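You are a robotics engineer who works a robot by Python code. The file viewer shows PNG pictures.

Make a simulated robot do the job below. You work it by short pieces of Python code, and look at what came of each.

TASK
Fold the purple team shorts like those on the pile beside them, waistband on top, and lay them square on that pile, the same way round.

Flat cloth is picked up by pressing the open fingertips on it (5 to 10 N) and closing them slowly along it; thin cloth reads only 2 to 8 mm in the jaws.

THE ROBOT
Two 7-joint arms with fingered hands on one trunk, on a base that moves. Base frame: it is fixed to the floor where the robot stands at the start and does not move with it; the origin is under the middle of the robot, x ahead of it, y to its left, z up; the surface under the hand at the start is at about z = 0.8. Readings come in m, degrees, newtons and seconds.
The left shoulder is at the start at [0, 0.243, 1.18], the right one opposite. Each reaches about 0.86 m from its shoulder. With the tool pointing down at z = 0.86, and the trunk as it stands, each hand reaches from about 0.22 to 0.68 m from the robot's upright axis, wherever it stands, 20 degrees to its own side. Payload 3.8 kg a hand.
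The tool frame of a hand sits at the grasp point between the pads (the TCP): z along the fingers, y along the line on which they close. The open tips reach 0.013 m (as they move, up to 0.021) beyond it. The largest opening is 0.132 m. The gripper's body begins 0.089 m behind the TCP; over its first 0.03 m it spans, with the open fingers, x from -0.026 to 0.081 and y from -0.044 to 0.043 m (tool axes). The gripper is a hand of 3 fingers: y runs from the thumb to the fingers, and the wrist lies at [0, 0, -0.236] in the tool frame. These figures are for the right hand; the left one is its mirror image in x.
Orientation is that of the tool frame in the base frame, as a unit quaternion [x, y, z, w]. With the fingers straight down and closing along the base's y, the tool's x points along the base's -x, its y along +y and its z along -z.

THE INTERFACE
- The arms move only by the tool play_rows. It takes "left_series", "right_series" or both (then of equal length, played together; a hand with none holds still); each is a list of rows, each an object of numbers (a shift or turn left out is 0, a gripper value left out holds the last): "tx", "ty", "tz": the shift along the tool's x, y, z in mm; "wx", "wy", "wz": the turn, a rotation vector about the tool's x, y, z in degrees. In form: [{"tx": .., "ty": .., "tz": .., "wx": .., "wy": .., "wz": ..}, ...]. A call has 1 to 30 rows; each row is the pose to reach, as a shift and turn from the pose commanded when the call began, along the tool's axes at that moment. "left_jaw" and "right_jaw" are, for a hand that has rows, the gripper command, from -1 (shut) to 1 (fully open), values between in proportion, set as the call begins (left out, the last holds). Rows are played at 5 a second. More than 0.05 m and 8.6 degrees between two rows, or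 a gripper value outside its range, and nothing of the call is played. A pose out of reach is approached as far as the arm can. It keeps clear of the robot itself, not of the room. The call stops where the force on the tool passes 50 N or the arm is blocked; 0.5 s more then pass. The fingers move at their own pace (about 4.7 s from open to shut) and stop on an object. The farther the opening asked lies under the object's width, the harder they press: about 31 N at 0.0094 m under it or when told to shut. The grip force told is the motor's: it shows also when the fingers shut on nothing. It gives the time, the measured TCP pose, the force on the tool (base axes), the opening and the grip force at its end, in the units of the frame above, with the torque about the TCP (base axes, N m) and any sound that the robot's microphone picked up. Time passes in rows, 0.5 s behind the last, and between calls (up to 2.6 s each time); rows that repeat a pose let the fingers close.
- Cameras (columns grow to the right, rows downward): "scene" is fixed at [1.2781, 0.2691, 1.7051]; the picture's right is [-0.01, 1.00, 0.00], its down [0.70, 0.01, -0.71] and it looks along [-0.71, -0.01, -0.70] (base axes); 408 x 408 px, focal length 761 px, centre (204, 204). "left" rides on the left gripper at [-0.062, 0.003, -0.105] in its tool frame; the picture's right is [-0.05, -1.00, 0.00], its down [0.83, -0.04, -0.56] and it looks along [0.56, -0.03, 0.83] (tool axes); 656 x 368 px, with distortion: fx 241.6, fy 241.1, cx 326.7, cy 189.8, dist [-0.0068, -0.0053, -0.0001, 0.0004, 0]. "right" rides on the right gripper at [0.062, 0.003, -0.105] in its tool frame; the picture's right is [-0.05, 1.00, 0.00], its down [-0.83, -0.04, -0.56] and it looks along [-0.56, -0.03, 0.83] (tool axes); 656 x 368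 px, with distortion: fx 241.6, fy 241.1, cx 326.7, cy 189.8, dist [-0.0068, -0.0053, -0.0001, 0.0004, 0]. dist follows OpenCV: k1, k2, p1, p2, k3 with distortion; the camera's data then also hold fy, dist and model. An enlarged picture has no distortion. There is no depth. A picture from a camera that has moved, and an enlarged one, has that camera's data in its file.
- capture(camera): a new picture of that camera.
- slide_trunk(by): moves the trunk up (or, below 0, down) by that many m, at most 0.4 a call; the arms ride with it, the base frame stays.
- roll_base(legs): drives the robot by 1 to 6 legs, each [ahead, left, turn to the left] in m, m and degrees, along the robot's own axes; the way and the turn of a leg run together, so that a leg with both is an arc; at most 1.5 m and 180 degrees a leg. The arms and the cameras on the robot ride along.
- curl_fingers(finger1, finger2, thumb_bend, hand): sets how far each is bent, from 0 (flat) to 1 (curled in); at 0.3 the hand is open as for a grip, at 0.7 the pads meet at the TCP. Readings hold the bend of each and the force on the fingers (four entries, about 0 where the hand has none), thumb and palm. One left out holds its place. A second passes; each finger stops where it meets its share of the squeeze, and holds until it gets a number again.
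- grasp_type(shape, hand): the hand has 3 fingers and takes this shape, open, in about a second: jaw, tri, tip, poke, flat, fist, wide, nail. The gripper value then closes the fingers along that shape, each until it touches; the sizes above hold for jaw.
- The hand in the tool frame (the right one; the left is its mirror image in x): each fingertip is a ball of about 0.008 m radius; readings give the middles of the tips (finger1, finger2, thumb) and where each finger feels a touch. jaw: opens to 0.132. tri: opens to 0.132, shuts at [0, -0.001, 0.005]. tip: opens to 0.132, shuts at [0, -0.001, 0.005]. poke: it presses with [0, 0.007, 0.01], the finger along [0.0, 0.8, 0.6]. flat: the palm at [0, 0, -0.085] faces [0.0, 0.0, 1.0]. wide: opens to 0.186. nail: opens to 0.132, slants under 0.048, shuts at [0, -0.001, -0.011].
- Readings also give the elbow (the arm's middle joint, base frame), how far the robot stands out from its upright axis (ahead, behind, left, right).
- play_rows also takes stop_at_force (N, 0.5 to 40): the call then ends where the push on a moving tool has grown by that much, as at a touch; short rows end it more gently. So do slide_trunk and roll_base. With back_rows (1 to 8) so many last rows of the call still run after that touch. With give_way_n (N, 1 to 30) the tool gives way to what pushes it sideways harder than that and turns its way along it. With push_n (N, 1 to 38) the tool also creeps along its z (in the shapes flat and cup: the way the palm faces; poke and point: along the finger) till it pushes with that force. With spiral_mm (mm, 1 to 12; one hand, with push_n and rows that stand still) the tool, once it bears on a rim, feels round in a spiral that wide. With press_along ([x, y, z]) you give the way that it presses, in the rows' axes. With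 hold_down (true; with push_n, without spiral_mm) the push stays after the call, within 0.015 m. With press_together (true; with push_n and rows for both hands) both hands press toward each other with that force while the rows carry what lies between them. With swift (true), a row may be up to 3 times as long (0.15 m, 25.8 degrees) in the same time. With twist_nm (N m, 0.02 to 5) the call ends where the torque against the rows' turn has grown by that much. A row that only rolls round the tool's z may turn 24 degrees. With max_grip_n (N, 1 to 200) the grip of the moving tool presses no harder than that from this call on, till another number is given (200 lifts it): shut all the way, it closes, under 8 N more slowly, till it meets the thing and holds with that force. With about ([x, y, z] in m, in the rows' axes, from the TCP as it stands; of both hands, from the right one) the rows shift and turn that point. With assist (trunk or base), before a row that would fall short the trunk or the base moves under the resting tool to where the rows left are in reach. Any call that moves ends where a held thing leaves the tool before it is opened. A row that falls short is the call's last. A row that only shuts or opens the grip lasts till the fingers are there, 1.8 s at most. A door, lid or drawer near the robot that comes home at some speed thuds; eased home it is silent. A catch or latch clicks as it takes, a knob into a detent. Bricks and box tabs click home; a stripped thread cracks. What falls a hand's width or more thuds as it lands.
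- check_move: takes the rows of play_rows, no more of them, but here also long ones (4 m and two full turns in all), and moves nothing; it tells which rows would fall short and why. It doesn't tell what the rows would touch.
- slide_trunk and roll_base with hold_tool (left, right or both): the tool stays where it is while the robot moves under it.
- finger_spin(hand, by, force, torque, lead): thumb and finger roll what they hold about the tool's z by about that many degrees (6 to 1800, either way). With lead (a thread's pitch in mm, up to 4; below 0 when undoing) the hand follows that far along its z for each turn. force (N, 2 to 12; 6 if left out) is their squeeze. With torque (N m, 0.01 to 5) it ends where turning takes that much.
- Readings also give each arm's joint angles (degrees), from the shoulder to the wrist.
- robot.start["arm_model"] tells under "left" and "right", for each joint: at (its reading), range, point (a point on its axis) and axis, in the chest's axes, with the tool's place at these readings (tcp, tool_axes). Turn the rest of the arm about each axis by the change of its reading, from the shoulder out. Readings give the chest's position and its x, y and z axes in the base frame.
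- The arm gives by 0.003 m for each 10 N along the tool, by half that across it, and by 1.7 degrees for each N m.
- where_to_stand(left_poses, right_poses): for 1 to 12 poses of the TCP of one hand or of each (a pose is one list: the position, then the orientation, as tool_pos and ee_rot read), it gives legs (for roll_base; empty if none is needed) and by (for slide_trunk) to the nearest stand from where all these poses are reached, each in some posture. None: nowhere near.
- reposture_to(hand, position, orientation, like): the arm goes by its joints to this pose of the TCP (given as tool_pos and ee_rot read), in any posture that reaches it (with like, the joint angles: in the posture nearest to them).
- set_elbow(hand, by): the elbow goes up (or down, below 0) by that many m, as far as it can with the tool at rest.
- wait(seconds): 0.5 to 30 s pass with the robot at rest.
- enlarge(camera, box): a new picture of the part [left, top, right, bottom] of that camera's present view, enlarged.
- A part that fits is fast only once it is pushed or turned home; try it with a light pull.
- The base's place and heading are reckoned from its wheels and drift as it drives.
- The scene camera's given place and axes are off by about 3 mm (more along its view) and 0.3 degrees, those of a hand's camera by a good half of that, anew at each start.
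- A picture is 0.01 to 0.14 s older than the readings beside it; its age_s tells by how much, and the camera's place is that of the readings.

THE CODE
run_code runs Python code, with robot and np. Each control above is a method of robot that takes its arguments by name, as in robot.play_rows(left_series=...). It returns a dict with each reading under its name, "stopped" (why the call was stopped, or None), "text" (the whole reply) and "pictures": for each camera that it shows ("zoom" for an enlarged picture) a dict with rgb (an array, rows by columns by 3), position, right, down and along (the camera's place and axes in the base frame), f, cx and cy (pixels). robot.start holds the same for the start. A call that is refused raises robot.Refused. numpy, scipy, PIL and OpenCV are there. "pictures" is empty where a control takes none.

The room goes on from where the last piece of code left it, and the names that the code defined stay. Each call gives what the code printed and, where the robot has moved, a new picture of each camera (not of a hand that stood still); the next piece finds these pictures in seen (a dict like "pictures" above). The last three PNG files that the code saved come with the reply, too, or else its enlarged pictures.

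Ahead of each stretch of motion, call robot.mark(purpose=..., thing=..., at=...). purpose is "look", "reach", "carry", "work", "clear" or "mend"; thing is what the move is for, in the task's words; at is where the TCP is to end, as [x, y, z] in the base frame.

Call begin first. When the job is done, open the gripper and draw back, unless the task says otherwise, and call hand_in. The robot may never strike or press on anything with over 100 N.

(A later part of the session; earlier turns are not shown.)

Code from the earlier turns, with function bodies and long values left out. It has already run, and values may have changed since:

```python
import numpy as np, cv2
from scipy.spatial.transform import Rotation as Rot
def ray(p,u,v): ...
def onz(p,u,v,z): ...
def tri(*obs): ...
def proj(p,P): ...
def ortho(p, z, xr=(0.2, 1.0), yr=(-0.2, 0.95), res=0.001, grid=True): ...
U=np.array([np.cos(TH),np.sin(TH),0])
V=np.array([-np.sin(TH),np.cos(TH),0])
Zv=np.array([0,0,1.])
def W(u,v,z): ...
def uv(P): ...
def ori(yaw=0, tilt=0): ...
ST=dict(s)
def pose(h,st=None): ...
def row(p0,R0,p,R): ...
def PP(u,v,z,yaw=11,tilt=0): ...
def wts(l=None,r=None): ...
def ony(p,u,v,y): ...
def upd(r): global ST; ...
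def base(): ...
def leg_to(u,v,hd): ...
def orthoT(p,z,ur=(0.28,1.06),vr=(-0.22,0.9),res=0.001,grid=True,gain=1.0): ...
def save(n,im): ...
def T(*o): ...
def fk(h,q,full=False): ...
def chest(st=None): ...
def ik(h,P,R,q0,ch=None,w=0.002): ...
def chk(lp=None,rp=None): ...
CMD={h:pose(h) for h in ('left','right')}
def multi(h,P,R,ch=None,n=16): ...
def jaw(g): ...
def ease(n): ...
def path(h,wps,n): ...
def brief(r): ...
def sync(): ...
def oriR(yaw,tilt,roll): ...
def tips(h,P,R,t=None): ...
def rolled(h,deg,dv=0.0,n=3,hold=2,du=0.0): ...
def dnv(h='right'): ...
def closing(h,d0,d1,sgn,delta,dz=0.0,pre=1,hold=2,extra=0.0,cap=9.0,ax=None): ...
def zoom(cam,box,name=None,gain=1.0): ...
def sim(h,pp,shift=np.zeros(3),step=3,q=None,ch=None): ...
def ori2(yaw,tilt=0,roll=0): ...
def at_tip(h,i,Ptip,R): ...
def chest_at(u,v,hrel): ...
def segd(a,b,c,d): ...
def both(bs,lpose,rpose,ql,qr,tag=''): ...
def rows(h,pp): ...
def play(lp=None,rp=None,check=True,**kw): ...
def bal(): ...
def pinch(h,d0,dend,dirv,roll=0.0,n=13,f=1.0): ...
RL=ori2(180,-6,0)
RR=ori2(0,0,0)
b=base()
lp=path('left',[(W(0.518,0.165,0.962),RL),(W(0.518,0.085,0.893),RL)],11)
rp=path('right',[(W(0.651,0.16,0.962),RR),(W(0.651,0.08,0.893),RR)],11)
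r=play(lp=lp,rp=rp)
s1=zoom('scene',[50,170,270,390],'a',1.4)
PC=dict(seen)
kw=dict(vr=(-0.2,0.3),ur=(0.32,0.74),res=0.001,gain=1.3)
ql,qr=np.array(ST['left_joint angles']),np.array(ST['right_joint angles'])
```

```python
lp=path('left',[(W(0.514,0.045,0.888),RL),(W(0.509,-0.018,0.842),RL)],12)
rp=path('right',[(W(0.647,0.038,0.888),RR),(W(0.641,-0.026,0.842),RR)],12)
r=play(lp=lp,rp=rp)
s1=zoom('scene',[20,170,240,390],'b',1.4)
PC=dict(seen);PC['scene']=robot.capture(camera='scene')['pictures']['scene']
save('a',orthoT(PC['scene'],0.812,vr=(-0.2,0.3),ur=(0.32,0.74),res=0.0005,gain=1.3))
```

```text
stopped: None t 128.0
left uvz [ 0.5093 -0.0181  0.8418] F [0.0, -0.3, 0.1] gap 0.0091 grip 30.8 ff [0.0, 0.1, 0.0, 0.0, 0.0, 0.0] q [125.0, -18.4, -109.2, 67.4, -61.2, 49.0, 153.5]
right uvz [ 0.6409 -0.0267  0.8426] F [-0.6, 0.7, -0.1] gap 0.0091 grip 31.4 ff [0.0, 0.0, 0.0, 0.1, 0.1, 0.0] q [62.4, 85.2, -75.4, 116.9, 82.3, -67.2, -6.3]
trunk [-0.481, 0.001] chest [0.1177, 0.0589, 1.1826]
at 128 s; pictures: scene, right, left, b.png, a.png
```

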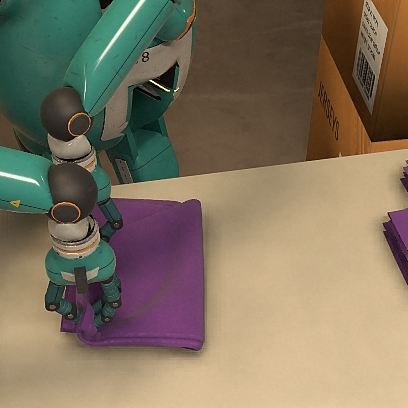

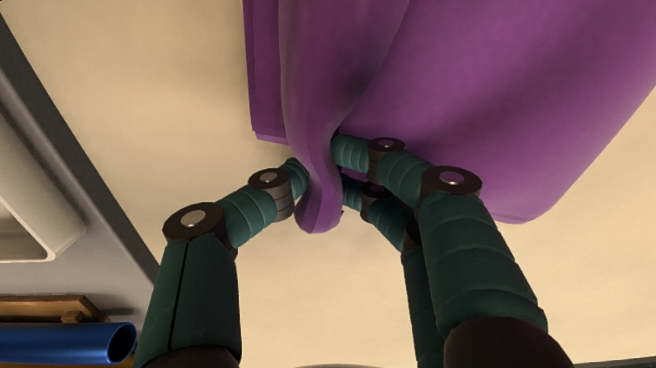

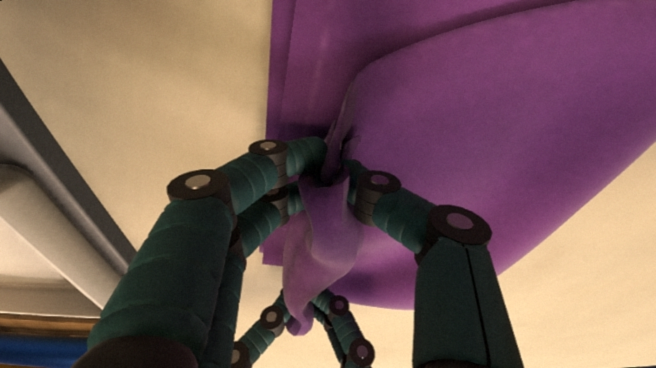

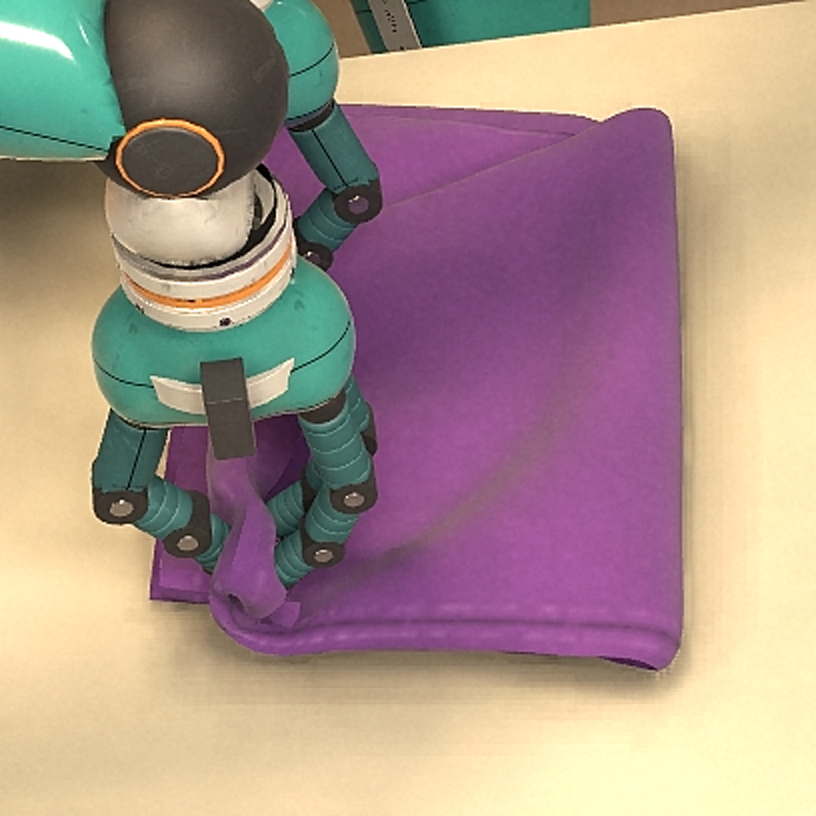

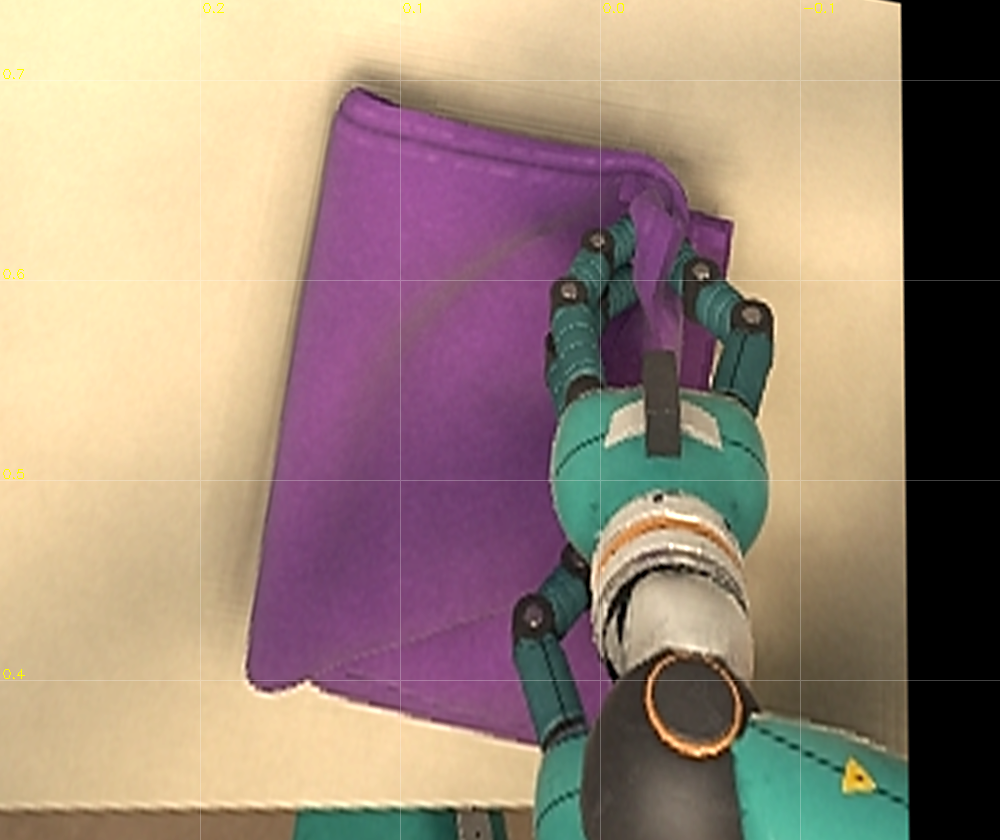

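```python
Lc,Rc=PC['left'],PC['right']
hl=[uv(onz(Lc,*q,0.803)) for q in ((273,0),(267,135),(260,250))];hr=[uv(onz(Rc,*q,0.805)) for q in ((242,0),(251,130))]
fl=[uv(onz(Lc,*q,0.812)) for q in ((656,143),(500,270))];fr=[uv(onz(Rc,*q,0.812)) for q in ((656,88),(545,215))]
for a in (hl,hr,fl,fr): print(np.round(a,3).tolist())
save('a',np.hstack([orthoT(Lc,0.81,vr=(-0.2,0.3),ur=(0.32,0.74),gain=1.4),orthoT(Rc,0.81,vr=(-0.2,0.3),ur=(0.32,0.74),gain=1.4)]))
```

```text
[[0.453, 0.049, 0.803], [0.545, 0.036, 0.803], [0.708, 0.01, 0.803]]
[[0.571, 0.032, 0.805], [0.656, 0.018, 0.805]]
[[0.527, 0.367, 0.812], [0.722, 0.329, 0.812]]
[[0.636, 0.328, 0.812], [0.757, 0.296, 0.812]]
at 128 s; pictures: a.png
```

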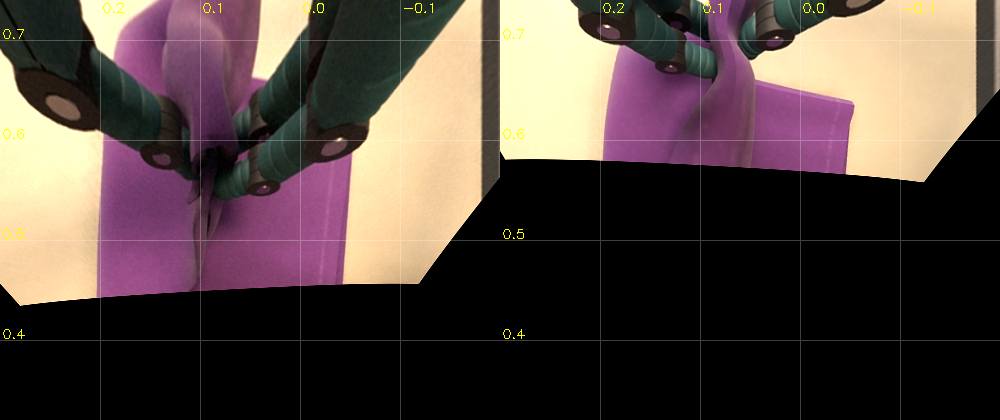

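```python
Lc,Rc=[robot.capture(camera=c_)['pictures'][c_] for c_ in ('left','right')]
hl=[uv(onz(Lc,*q,0.803)) for q in ((273,0),(267,135),(260,250))];hr=[uv(onz(Rc,*q,0.805)) for q in ((242,0),(251,130))]
fl=[uv(onz(Lc,*q,0.812)) for q in ((656,143),(500,270))];fr=[uv(onz(Rc,*q,0.812)) for q in ((656,88),(545,215))]
for a in (hl,hr,fl,fr): print(np.round(a,3).tolist())
save('a',np.hstack([orthoT(Lc,0.81,vr=(-0.2,0.3),ur=(0.32,0.74),gain=1.4),orthoT(Rc,0.81,vr=(-0.2,0.3),ur=(0.32,0.74),gain=1.4)]))
```

```text
[[0.442, -0.046, 0.803], [0.509, -0.055, 0.803], [0.627, -0.074, 0.803]]
[[0.566, -0.061, 0.805], [0.629, -0.071, 0.805]]
[[0.495, 0.181, 0.812], [0.633, 0.155, 0.812]]
[[0.614, 0.156, 0.812], [0.702, 0.132, 0.812]]
at 128 s; pictures: a.png
```

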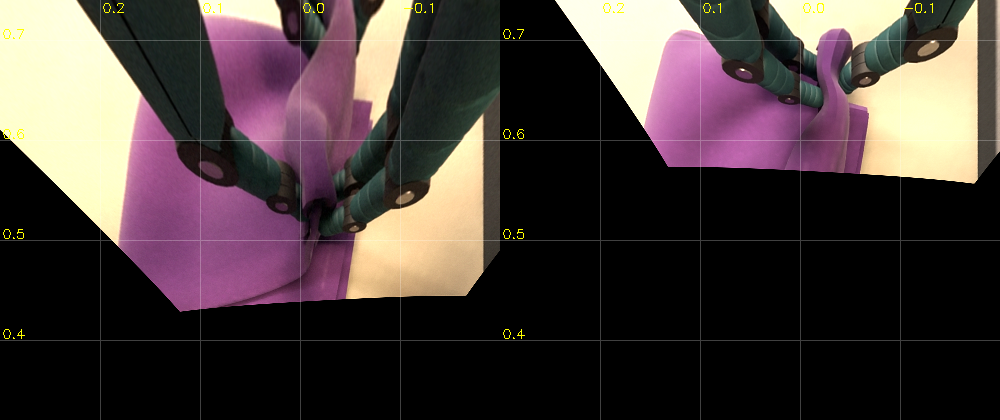

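```python
r=play(lp=path('left',[(W(0.507,-0.024,0.836),RL)],3),rp=path('right',[(W(0.639,-0.036,0.836),RR)],3))
robot.mark(purpose='clear',thing='waistband of the purple team shorts',at=[float(x) for x in W(0.507,-0.024,0.838)])
r=play(lp=path('left',[(W(0.507,-0.022,0.838),RL)],10),rp=path('right',[(W(0.639,-0.034,0.838),RR)],10),left_jaw=jaw(0.07),right_jaw=jaw(0.07))
s1=zoom('scene',[20,190,200,370],'a',1.4)
```

```text
stopped: None t 129.0
left uvz [ 0.5074 -0.0239  0.8364] F [0.9, -0.2, 0.1] gap 0.0091 grip 30.8 ff [0.1, 0.0, 0.1, 0.0, 0.0, 0.1] q [124.7, -19.7, -109.5, 66.4, -61.3, 48.8, 153.9]
right uvz [ 0.639  -0.0359  0.8368] F [-0.9, 0.8, 0.1] gap 0.0091 grip 31.1 ff [0.0, 0.1, 0.0, 0.1, 0.0, 0.1] q [61.2, 86.3, -75.7, 117.5, 81.6, -65.9, -6.7]
trunk [-0.481, 0.001] chest [0.1177, 0.059, 1.1826]
stopped: None t 132.1
left uvz [ 0.5072 -0.0224  0.838 ] F [-0.2, -0.3, 0.0] gap 0.0703 grip 0.0 ff [0.0, 0.0, 0.0, 0.1, 0.1, 0.0] q [124.9, -19.3, -109.4, 66.9, -61.3, 48.8, 153.9]
right uvz [ 0.6394 -0.0349  0.838 ] F [0.2, 0.1, 0.0] gap 0.0703 grip 0.0 ff [0.1, 0.0, 0.1, 0.0, 0.0, 0.1] q [61.4, 86.2, -75.6, 117.5, 81.8, -66.2, -6.7]
trunk [-0.481, 0.001] chest [0.1178, 0.0589, 1.1826]
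at 132 s; pictures: scene, right, left, a.png
```

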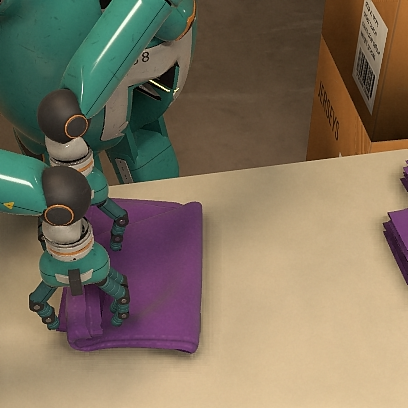

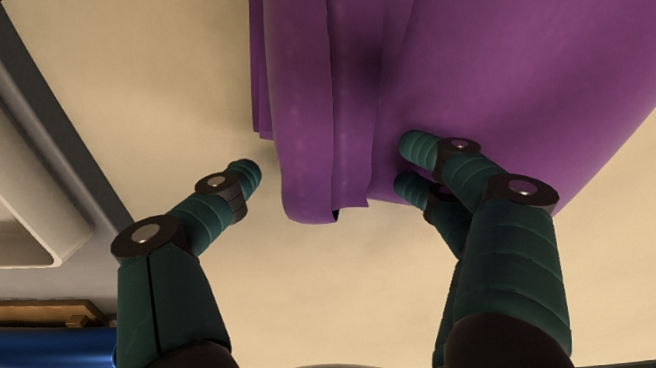

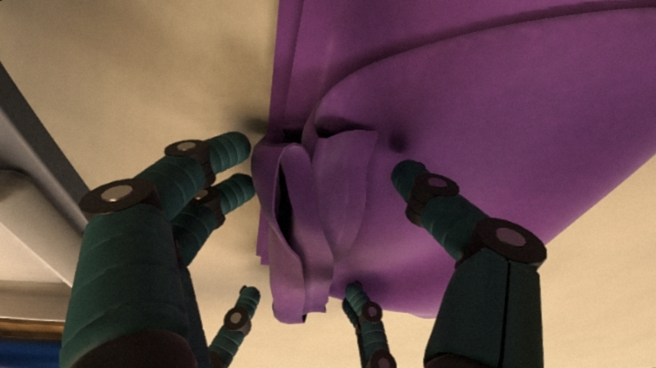

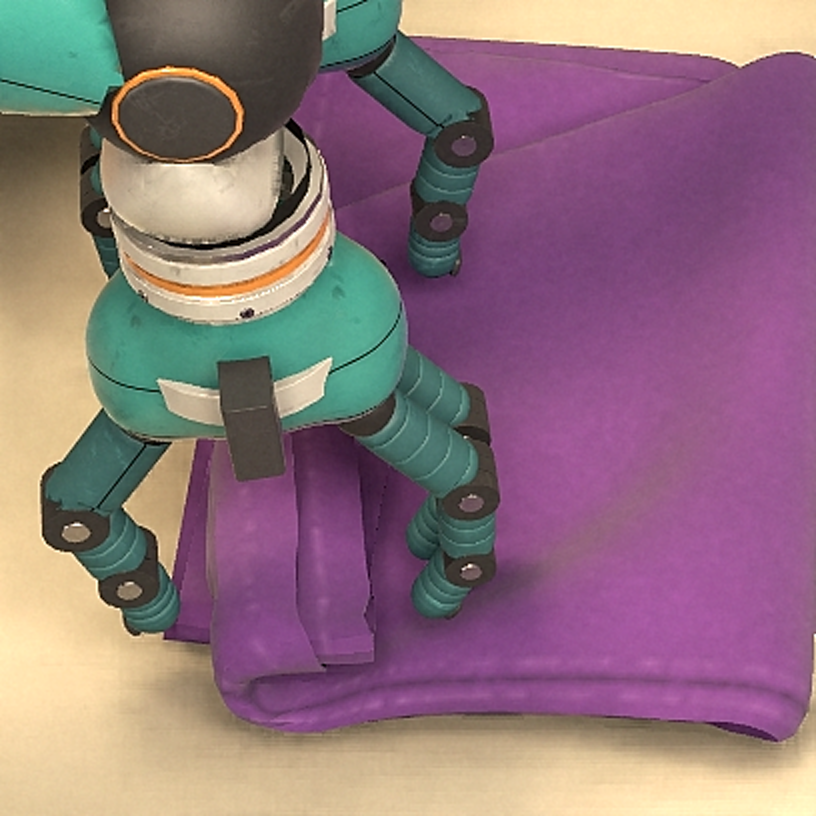

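```python
robot.mark(purpose='work',thing='brush the waistband out flat',at=[float(x) for x in W(0.492,-0.137,0.84)])
def rU(a,R): return Rot.from_rotvec(U*np.radians(a))*R
RL1,RL2=rU(-16,RL),rU(-28,RL);RR1,RR2=rU(-14,RR),rU(-22,RR)
wl=[at_tip('left',2,W(0.513,0.016,0.8225),RL1),at_tip('left',2,W(0.508,-0.035,0.8215),RL2),at_tip('left',2,W(0.499,-0.097,0.8175),RL2)]
wr=[at_tip('right',0,W(0.628,0.004,0.8225),RR1),at_tip('right',0,W(0.622,-0.048,0.8215),RR2),at_tip('right',0,W(0.612,-0.112,0.8175),RR2)]
r=play(lp=path('left',wl,22),rp=path('right',wr,22))
s1=zoom('scene',[0,180,210,390],'a',1.4)
```

```text
stopped: None t 136.9
left uvz [ 0.4996 -0.1329  0.8421] F [-0.8, 1.5, 1.2] gap 0.0696 grip 0.1 ff [0.0, 0.0, 0.0, 0.0, 0.0, 0.0] q [113.1, -18.4, -103.4, 66.8, -60.9, 30.7, 149.1]
right uvz [ 0.6247 -0.1488  0.8403] F [1.2, 0.2, 0.6] gap 0.0703 grip 0.0 ff [0.0, 0.0, 0.1, 0.0, 0.1, 0.0] q [61.4, 89.7, -81.2, 120.9, 76.9, -82.8, -5.1]
trunk [-0.481, 0.001] chest [0.1177, 0.0591, 1.1826]
at 137 s; pictures: scene, right, left, a.png
```

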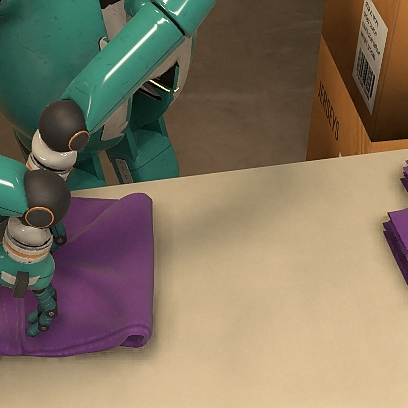

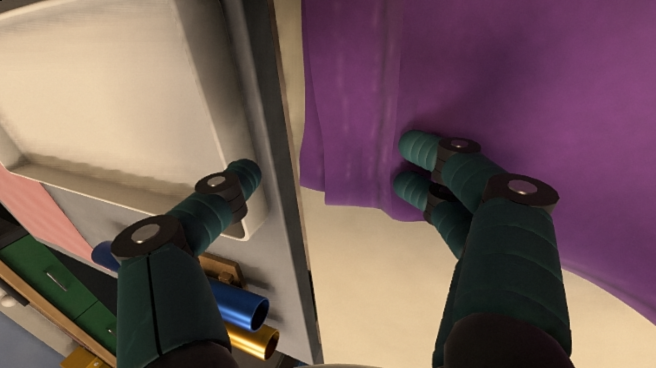

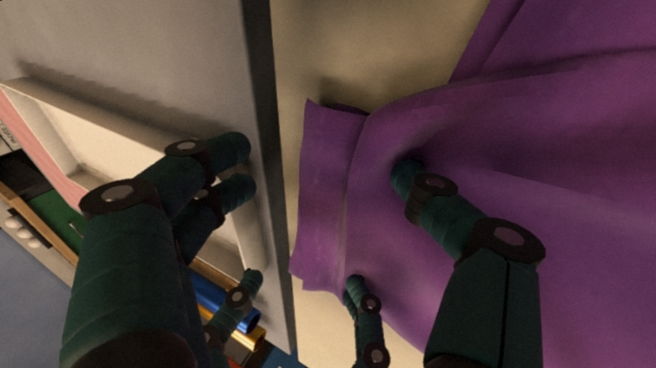

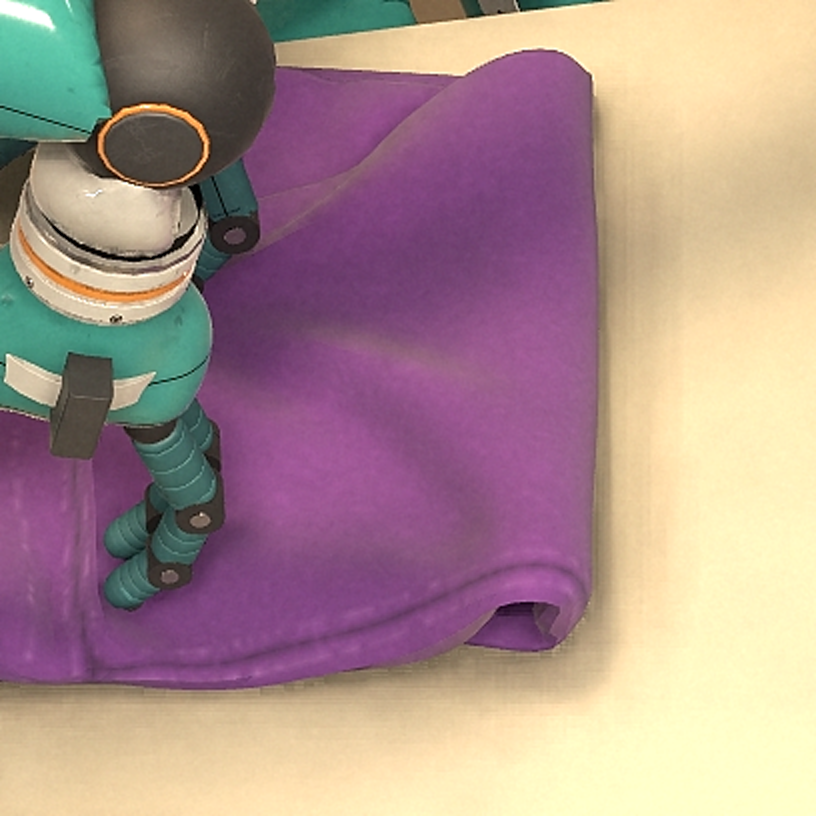

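```python
PD=dict(seen);Lc,Rc=PD['left'],PD['right']
print('hem',[uv(onz(Lc,*q,0.803)).round(3).tolist() for q in ((490,0),(450,80))],'hem2',[uv(onz(Lc,*q,0.808)).round(3).tolist() for q in ((523,0),(478,72))])
print('band',[uv(onz(Lc,*q,0.808)).round(3).tolist() for q in ((307,99),(289,270),(302,288))],[uv(onz(Rc,*q,0.808)).round(3).tolist() for q in ((301,0),(301,186),(326,203))])
print('band far',T((Lc,289,270),(Rc,301,186)),T((Lc,302,288),(Rc,326,203)))
print('fold',[uv(onz(s1,*q,0.818)).round(3).tolist() for q in ((296,45),(299,180),(296,295))])
kw=dict(vr=(-0.25,0.2),ur=(0.32,0.74),gain=1.4)
save('a',np.hstack([orthoT(PD['scene'],0.815,**kw),orthoT(Lc,0.808,**kw),orthoT(Rc,0.808,**kw)]))
```

```text
hem [[0.427, -0.089, 0.803], [0.455, -0.093, 0.803]] hem2 [[0.426, -0.08, 0.808], [0.45, -0.084, 0.808]]
band [[0.477, -0.165, 0.808], [0.677, -0.189, 0.808], [0.702, -0.172, 0.808]] [[0.551, -0.169, 0.808], [0.659, -0.182, 0.808], [0.67, -0.163, 0.808]]
band far (array([ 0.6491, -0.1764,  0.8211]), [0.0016, 0.0016]) (array([ 0.6518, -0.1552,  0.8299]), [0.0017, 0.0017])
fold [[0.399, 0.098, 0.818], [0.55, 0.08, 0.818], [0.659, 0.063, 0.818]]
at 137 s; pictures: a.png
```

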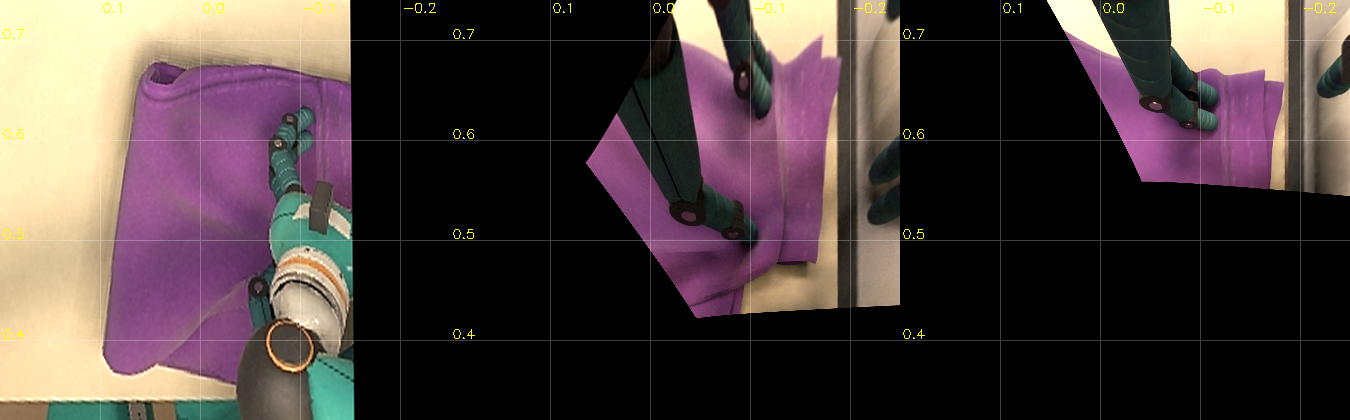

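```python
def G(yaw,side,roll,tilt=0):
    # hand closing across the fold; yaw of the piece; roll about the fold's direction
    Rz=Rot.from_euler('z',yaw,degrees=True)
    return Rz*rU(roll,ori2(180 if side=='left' else 0,tilt))
print(chk(lp=[(W(0.49,-0.09,0.90),G(-4,'left',-15,-6)),(W(0.44,0.105,0.88),G(-8,'left',-5,-3)),(W(0.44,0.105,0.815),G(-8,'left',-5,-3))],rp=[(W(0.62,-0.1,0.9),G(-4,'right',-12)),(W(0.635,0.078,0.88),G(-8,'right',-5)),(W(0.635,0.078,0.815),G(-8,'right',-5))]))
def Q(p,R): return [float(x) for x in list(p)+list(R.as_quat())]
for roll in (0,-20):
    print(roll,wts([Q(W(0.47,0.70,0.87),G(2.6,'left',roll)),Q(W(0.48,0.48,1.09),G(2.6,'left',0))],[Q(W(0.665,0.71,0.87),G(2.6,'right',roll)),Q(W(0.675,0.49,1.09),G(2.6,'right',0))]))
print(base(),uv(np.r_[base()[:2],0]))
ql,qr=np.array(ST['left_joint angles']),np.array(ST['right_joint angles'])
for bs in ((0.15,0.36,36),(0.15,0.36,50),(0.17,0.38,50),(0.15,0.36,62)):
    both(bs,(W(0.48,0.48,1.09),G(2.6,'left',0)),(W(0.675,0.49,1.09),G(2.6,'right',0)),ql,qr,'hang')
    both(bs,(W(0.47,0.71,0.87),G(2.6,'left',-10)),(W(0.665,0.72,0.87),G(2.6,'right',-10)),ql,qr,'place')
```

```text
every row is in reach
left fingertips at the last pose, as now bent (base frame): [[0.403, 0.143, 0.813], [0.427, 0.145, 0.814], [0.41, 0.231, 0.807]]
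right fingertips at the last pose, as now bent (base frame): [[0.594, 0.239, 0.805], [0.618, 0.24, 0.806], [0.611, 0.153, 0.815]]
0 ([[0.3, 0.3, 0.0]], -0.1)
-20 ([[0.3, 0.3, 0.0]], -0.1)
[ 0.1321  0.0698 46.7   ] [0.14299142 0.04331171 0.        ]
hang (0.15, 0.36, 36) L [137.  26. -98.  93. -49.  70. 138.] 0.0 R [  97.   59.  -66.   86.  100. -101.   -6.] 0.0 armdist 0.191
place (0.15, 0.36, 36) L [ 107.   43. -115.   89.  -59.   51.  107.] 0.0 R [ 94.   1. -78.  11.  86. -82. -28.] 0.025 armdist 0.162
hang (0.15, 0.36, 50) L [137.  13. -92.  81. -50.  75. 130.] 0.0 R [  90.   81.  -63.  101.  104. -100.    0.] 0.0 armdist 0.195
place (0.15, 0.36, 50) L [ 105.   25. -108.   71.  -57.   60.   98.] 0.0 R [ 90.  14. -75.  14.  85. -90. -26.] 0.002 armdist 0.166
hang (0.17, 0.38, 50) L [138.  14. -91.  86. -49.  73. 134.] 0.0 R [ 90.  85. -62. 108. 106. -99.   4.] 0.0 armdist 0.195
place (0.17, 0.38, 50) L [ 107.   27. -110.   80.  -59.   56.  103.] 0.0 R [ 86.  27. -75.  43.  86. -91. -10.] 0.0 armdist 0.188
hang (0.15, 0.36, 62) L [138.   3. -86.  72. -51.  78. 122.] 0.0 R [ 84. 101. -62. 112. 109. -96.   2.] 0.0 armdist 0.195
place (0.15, 0.36, 62) L [ 104.    7. -103.   52.  -57.   68.   87.] 0.0 R [ 81.  45. -74.  55.  88. -90.  -4.] 0.0 armdist 0.192
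at 137 s; pictures: scene
```

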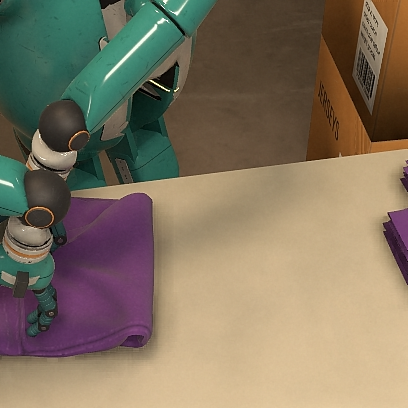

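```python
robot.mark(purpose='reach',thing='cross fold of the folded purple team shorts',at=[float(x) for x in W(0.44,0.105,0.818)])
pl,Rl_=CMD['left'];pr,Rr_=CMD['right']
GL=G(-7.7,'left',-5,-3);GR=G(-7.7,'right',-5)
lp=path('left',[(pl+W(0,0.002,0.03),Rl_),(W(0.475,-0.03,0.895),G(-4,'left',-14,-5)),(W(0.442,0.10,0.885),GL)],18)
rp=path('right',[(pr+W(0,0.002,0.03),Rr_),(W(0.63,-0.05,0.895),G(-4,'right',-12)),(W(0.632,0.075,0.885),GR)],18)
r=play(lp=lp,rp=rp,left_jaw=jaw(0.064),right_jaw=jaw(0.064))
```

```text
stopped: None t 141.0
left uvz [0.4425 0.1002 0.8848] F [-0.2, -0.5, 0.0] gap 0.064 grip 0.1 ff [0.0, 0.0, 0.0, 0.1, 0.0, 0.1] q [126.8, 8.7, -111.8, 101.7, -66.6, 38.6, 148.4]
right uvz [0.6322 0.0749 0.8853] F [0.7, -0.2, 0.2] gap 0.0637 grip 0.0 ff [0.0, 0.0, 0.0, 0.1, 0.0, 0.0] q [74.4, 67.8, -73.6, 108.1, 86.3, -83.9, 9.9]
trunk [-0.481, 0.001] chest [0.118, 0.0591, 1.1823]
at 141 s; pictures: scene, right, left
```

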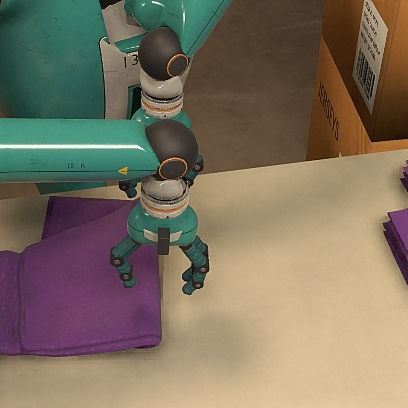

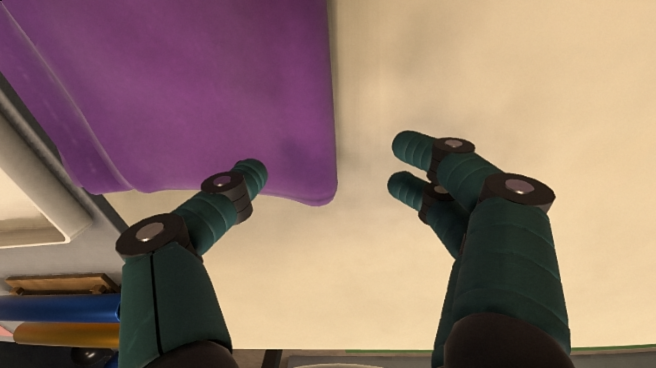

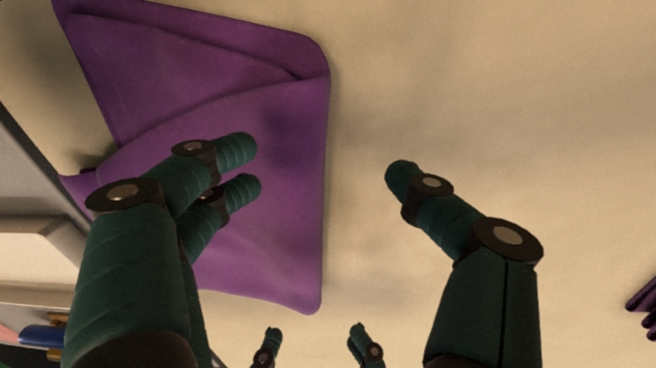

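```python
PE=dict(seen)
kw=dict(vr=(-0.25,0.2),ur=(0.32,0.74),gain=1.4)
save('a',np.hstack([orthoT(PE['scene'],0.812,**kw),orthoT(PE['left'],0.81,**kw),orthoT(PE['right'],0.81,**kw)]))
s1=zoom('scene',[0,180,200,380],'b',1.4)
print('far fold',T((PE['left'],318,310),(PE['right'],334,200)))
for z in (0.808,0.818):
    print(z,'L',[uv(onz(PE['left'],*q,z)).round(3).tolist() for q in ((331,72),(326,180),(321,305))],'R',[uv(onz(PE['right'],*q,z)).round(3).tolist() for q in ((327,0),(337,190))])
```

```text
far fold (array([0.6908, 0.0648, 0.8264]), [0.0014, 0.0014])
0.808 L [[0.409, 0.099, 0.808], [0.497, 0.089, 0.808], [0.713, 0.063, 0.808]] R [[0.557, 0.083, 0.808], [0.693, 0.067, 0.808]]
0.818 L [[0.407, 0.1, 0.818], [0.49, 0.09, 0.818], [0.694, 0.066, 0.818]] R [[0.558, 0.084, 0.818], [0.687, 0.069, 0.818]]
at 141 s; pictures: a.png, b.png
```

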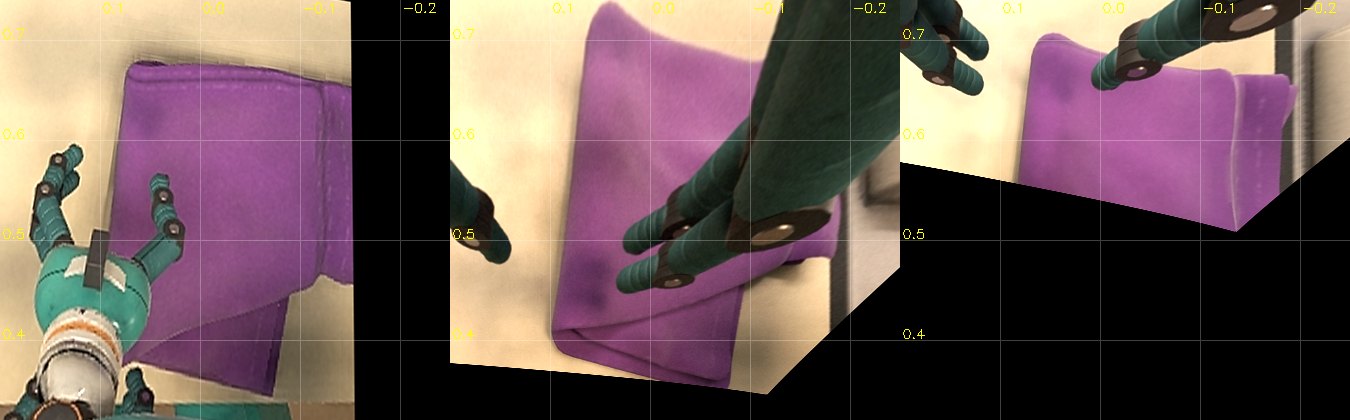

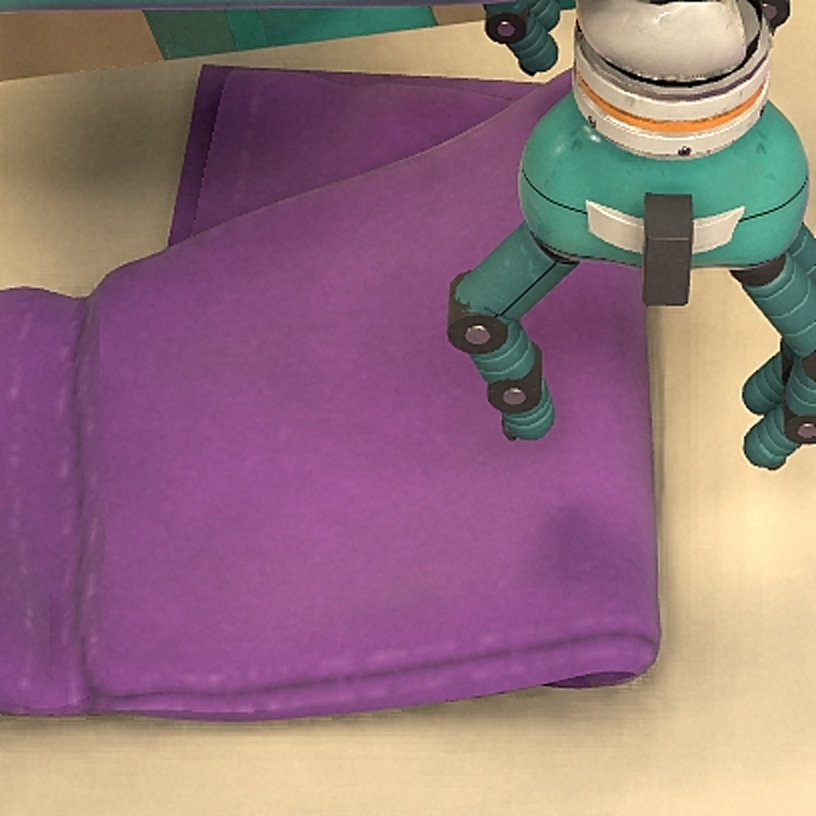

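```python
GL=G(-7,'left',-5.5,-2);GR=G(-7,'right',-4.5)
a=(W(0.455,0.100,0.826),GL);b=(W(0.642,0.077,0.826),GR)
print(tips('left',*a).round(4),tips('right',*b).round(4))
r=play(lp=path('left',[(a[0]+Zv*0.03,GL),a],10),rp=path('right',[(b[0]+Zv*0.03,GR),b],10))
F0={h:np.array(r[h+'_contact_force']) for h in ('left','right')};M0={h:np.array(r[h+'_moment']) for h in ('left','right')}
r=play(lp=[CMD['left']]*8,rp=[CMD['right']]*8,push_n=7,check=False);bal()
```

```text
[[0.438  0.0613 0.8253]
 [0.4624 0.0583 0.8254]
 [0.4597 0.1395 0.8188]] [[0.6347 0.1179 0.818 ]
 [0.6585 0.1152 0.8186]
 [0.6379 0.0367 0.826 ]]
stopped: None t 143.5
left uvz [0.4556 0.1    0.8264] F [0.1, -0.3, 0.9] gap 0.064 grip 0.1 ff [0.0, 0.0, 0.0, 0.0, 0.1, 0.1] q [119.8, 2.9, -115.9, 93.7, -68.2, 36.7, 146.4]
right uvz [0.6421 0.077  0.8262] F [0.4, 0.1, 0.5] gap 0.0637 grip 0.1 ff [0.0, 0.0, 0.0, 0.1, 0.0, 0.1] q [70.2, 64.0, -77.0, 102.5, 81.4, -77.9, 7.3]
trunk [-0.481, 0.001] chest [0.1179, 0.0591, 1.1824]
stopped: None t 145.6
left uvz [0.4557 0.0985 0.8178] F [-0.3, 0.6, 5.2] gap 0.0637 grip 0.1 ff [0.1, 0.1, 0.1, 0.1, 0.0, 0.0] q [118.8, 2.1, -116.6, 92.8, -68.7, 35.8, 146.5]
right uvz [0.642  0.0763 0.8152] F [0.9, -0.1, 7.7] gap 0.0637 grip 0.1 ff [1.4, 1.1, 0.1, 0.0, 0.1, 0.1] q [69.2, 63.2, -77.4, 101.6, 80.4, -77.1, 7.1]
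trunk [-0.481, 0.001] chest [0.1173, 0.059, 1.1824]
left F uvz [-0.2  1.   4.3] M_U -0.174 centre of push along V -0.0432 [[0.4387, 0.0598, 0.8173], [0.4631, 0.0568, 0.8175], [0.4603, 0.1379, 0.8104]]
right F uvz [ 0.5 -0.3  7.2] M_U -0.071 centre of push along V -0.0094 [[0.6347, 0.1171, 0.8068], [0.6587, 0.1124, 0.8069], [0.6377, 0.036, 0.8156]]
at 146 s; pictures: scene, right, left
```

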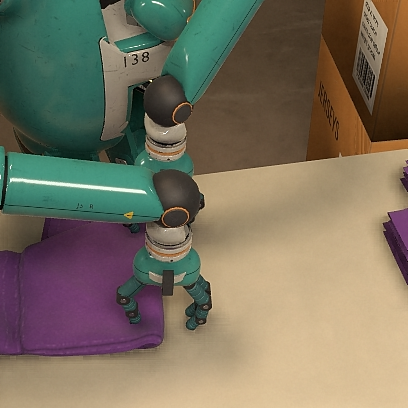

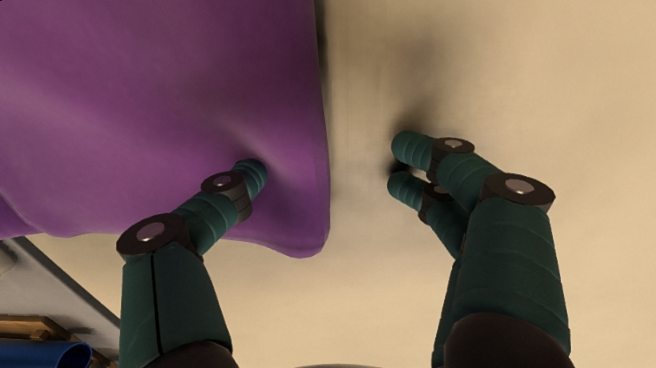

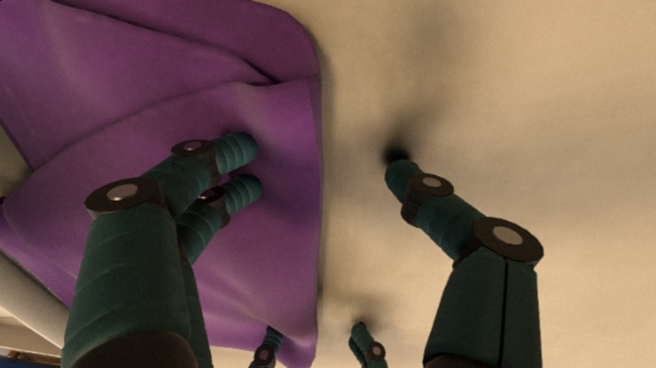

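```python
robot.mark(purpose='work',thing='pinch the cross fold',at=[float(x) for x in W(0.453,0.075,0.82)])
Ax=Rot.from_euler('z',-7,degrees=True).apply(V);Fx=Rot.from_euler('z',-7,degrees=True).apply(U)
def scoop(h,extra,dz):
    p,R=CMD[h];out=[];d0=0.081;r0=np.degrees(np.arcsin(0.0085/d0))
    for k in range(14):
        d=max(0.03,d0-0.0056*(k+1.3));e=min(1,(k+1)/3)
        rr=min(13.5,np.degrees(np.arcsin(0.0085/d)))-r0+extra*e
        out.append((p-Ax*(d0-d)/2+Zv*dz*e,Rot.from_rotvec(-Fx*np.radians(rr))*R))
    return out
r=play(lp=scoop('left',1.8,-0.0015),rp=scoop('right',0,0),left_jaw=-1,right_jaw=-1,push_n=6,check=False);bal()
zoom('left',[200,50,460,330],'a',1.6);zoom('right',[200,60,460,290],'b',1.6);zoom('scene',[70,240,210,380],'c',1.5)
```

```text
stopped: None t 149.0
left uvz [0.4535 0.0738 0.8197] F [0.8, -0.2, 7.4] gap 0.0066 grip 31.2 ff [0.0, 0.0, 0.0, 0.1, 0.0, 0.1] q [113.1, 5.5, -113.2, 92.8, -66.7, 33.3, 141.0]
right uvz [0.6384 0.0519 0.8158] F [0.4, 1.8, 3.9] gap 0.0063 grip 22.0 ff [0.1, 0.1, 0.0, 0.1, 0.0, 0.0] q [70.4, 62.4, -79.2, 100.5, 81.8, -83.2, 6.9]
trunk [-0.481, 0.001] chest [0.1175, 0.0591, 1.1824]
left F uvz [ 0.7 -0.   6.5] M_U -0.102 centre of push along V -0.0156 [[0.4407, 0.0685, 0.8144], [0.4647, 0.0612, 0.8188], [0.4552, 0.0858, 0.8133]]
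right F uvz [0.3 1.7 3.4] M_U -0.03 centre of push along V -0.0146 [[0.6271, 0.0576, 0.808], [0.6509, 0.055, 0.8084], [0.6355, 0.0281, 0.8157]]
at 150 s; pictures: scene, right, left, a.png, b.png, c.png
```

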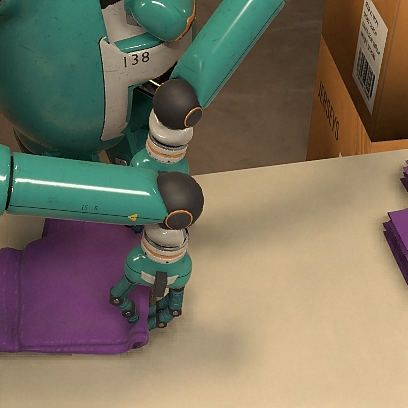

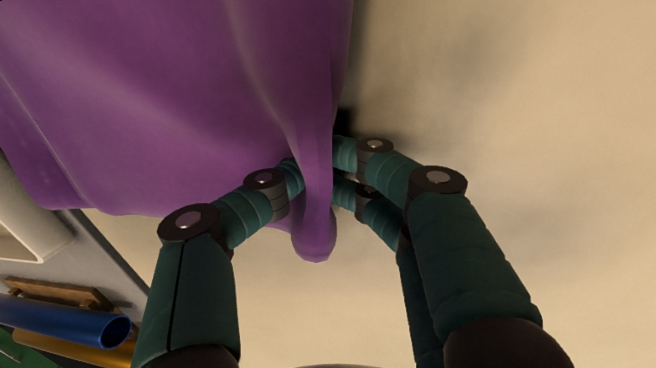

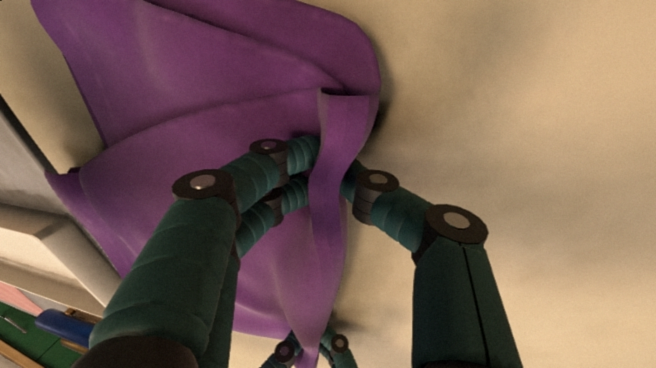

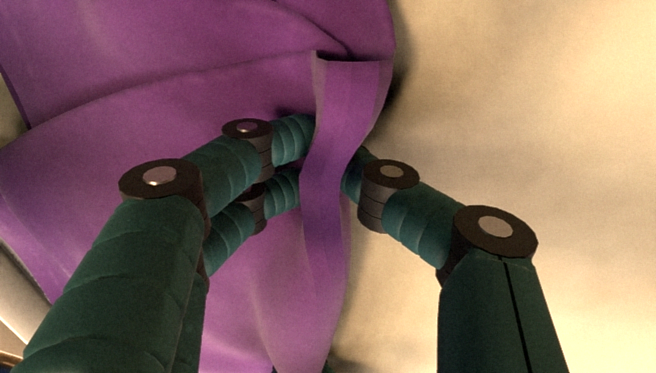

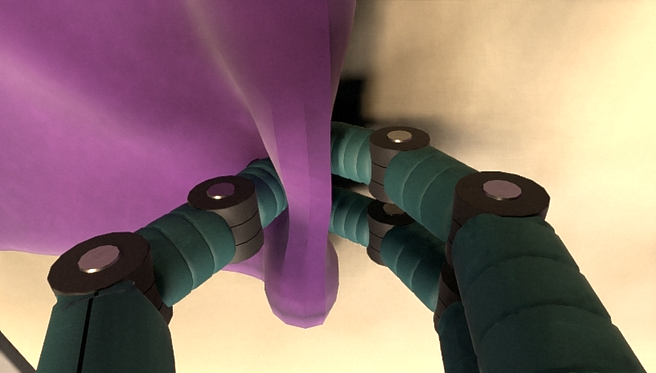

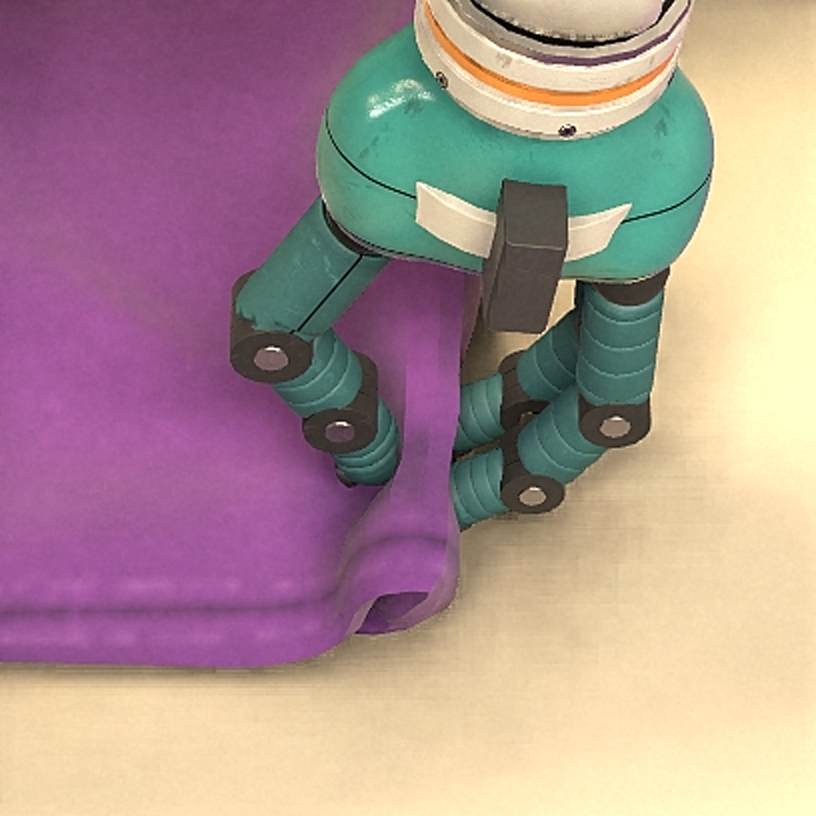

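```python
robot.mark(purpose='carry',thing='folded purple team shorts',at=[float(x) for x in W(0.48,0.70,0.87)])
sync()
pl,Rl_=CMD['left'];pr,Rr_=CMD['right']
GL=G(-7,'left',-8,-2);GR=G(-7,'right',-8)
r=play(lp=path('left',[(pl+W(0.001,0.003,0.03),Rl_),(W(0.457,0.085,0.94),GL)],12),rp=path('right',[(pr+W(0,0.003,0.032),Rr_),(W(0.640,0.062,0.94),GR)],12))
zoom('left',[130,0,460,300],'a',1.6);zoom('scene',[10,170,220,380],'c',1.5)
```

```text
stopped: None t 152.8
left uvz [0.456  0.0841 0.9372] F [0.3, -0.3, -0.9] gap 0.0063 grip 31.2 ff [0.0, 0.0, 0.0, 0.1, 0.0, 0.0] q [127.3, 12.3, -104.8, 98.2, -58.7, 46.5, 141.8]
right uvz [0.6399 0.0605 0.9383] F [0.0, 0.2, -0.6] gap 0.0073 grip 30.9 ff [0.1, 0.1, 0.0, 0.0, 0.0, 0.0] q [78.5, 70.7, -70.7, 108.3, 91.7, -91.4, 7.5]
trunk [-0.481, 0.001] chest [0.1181, 0.0591, 1.1824]
at 153 s; pictures: scene, right, left, a.png, c.png
```

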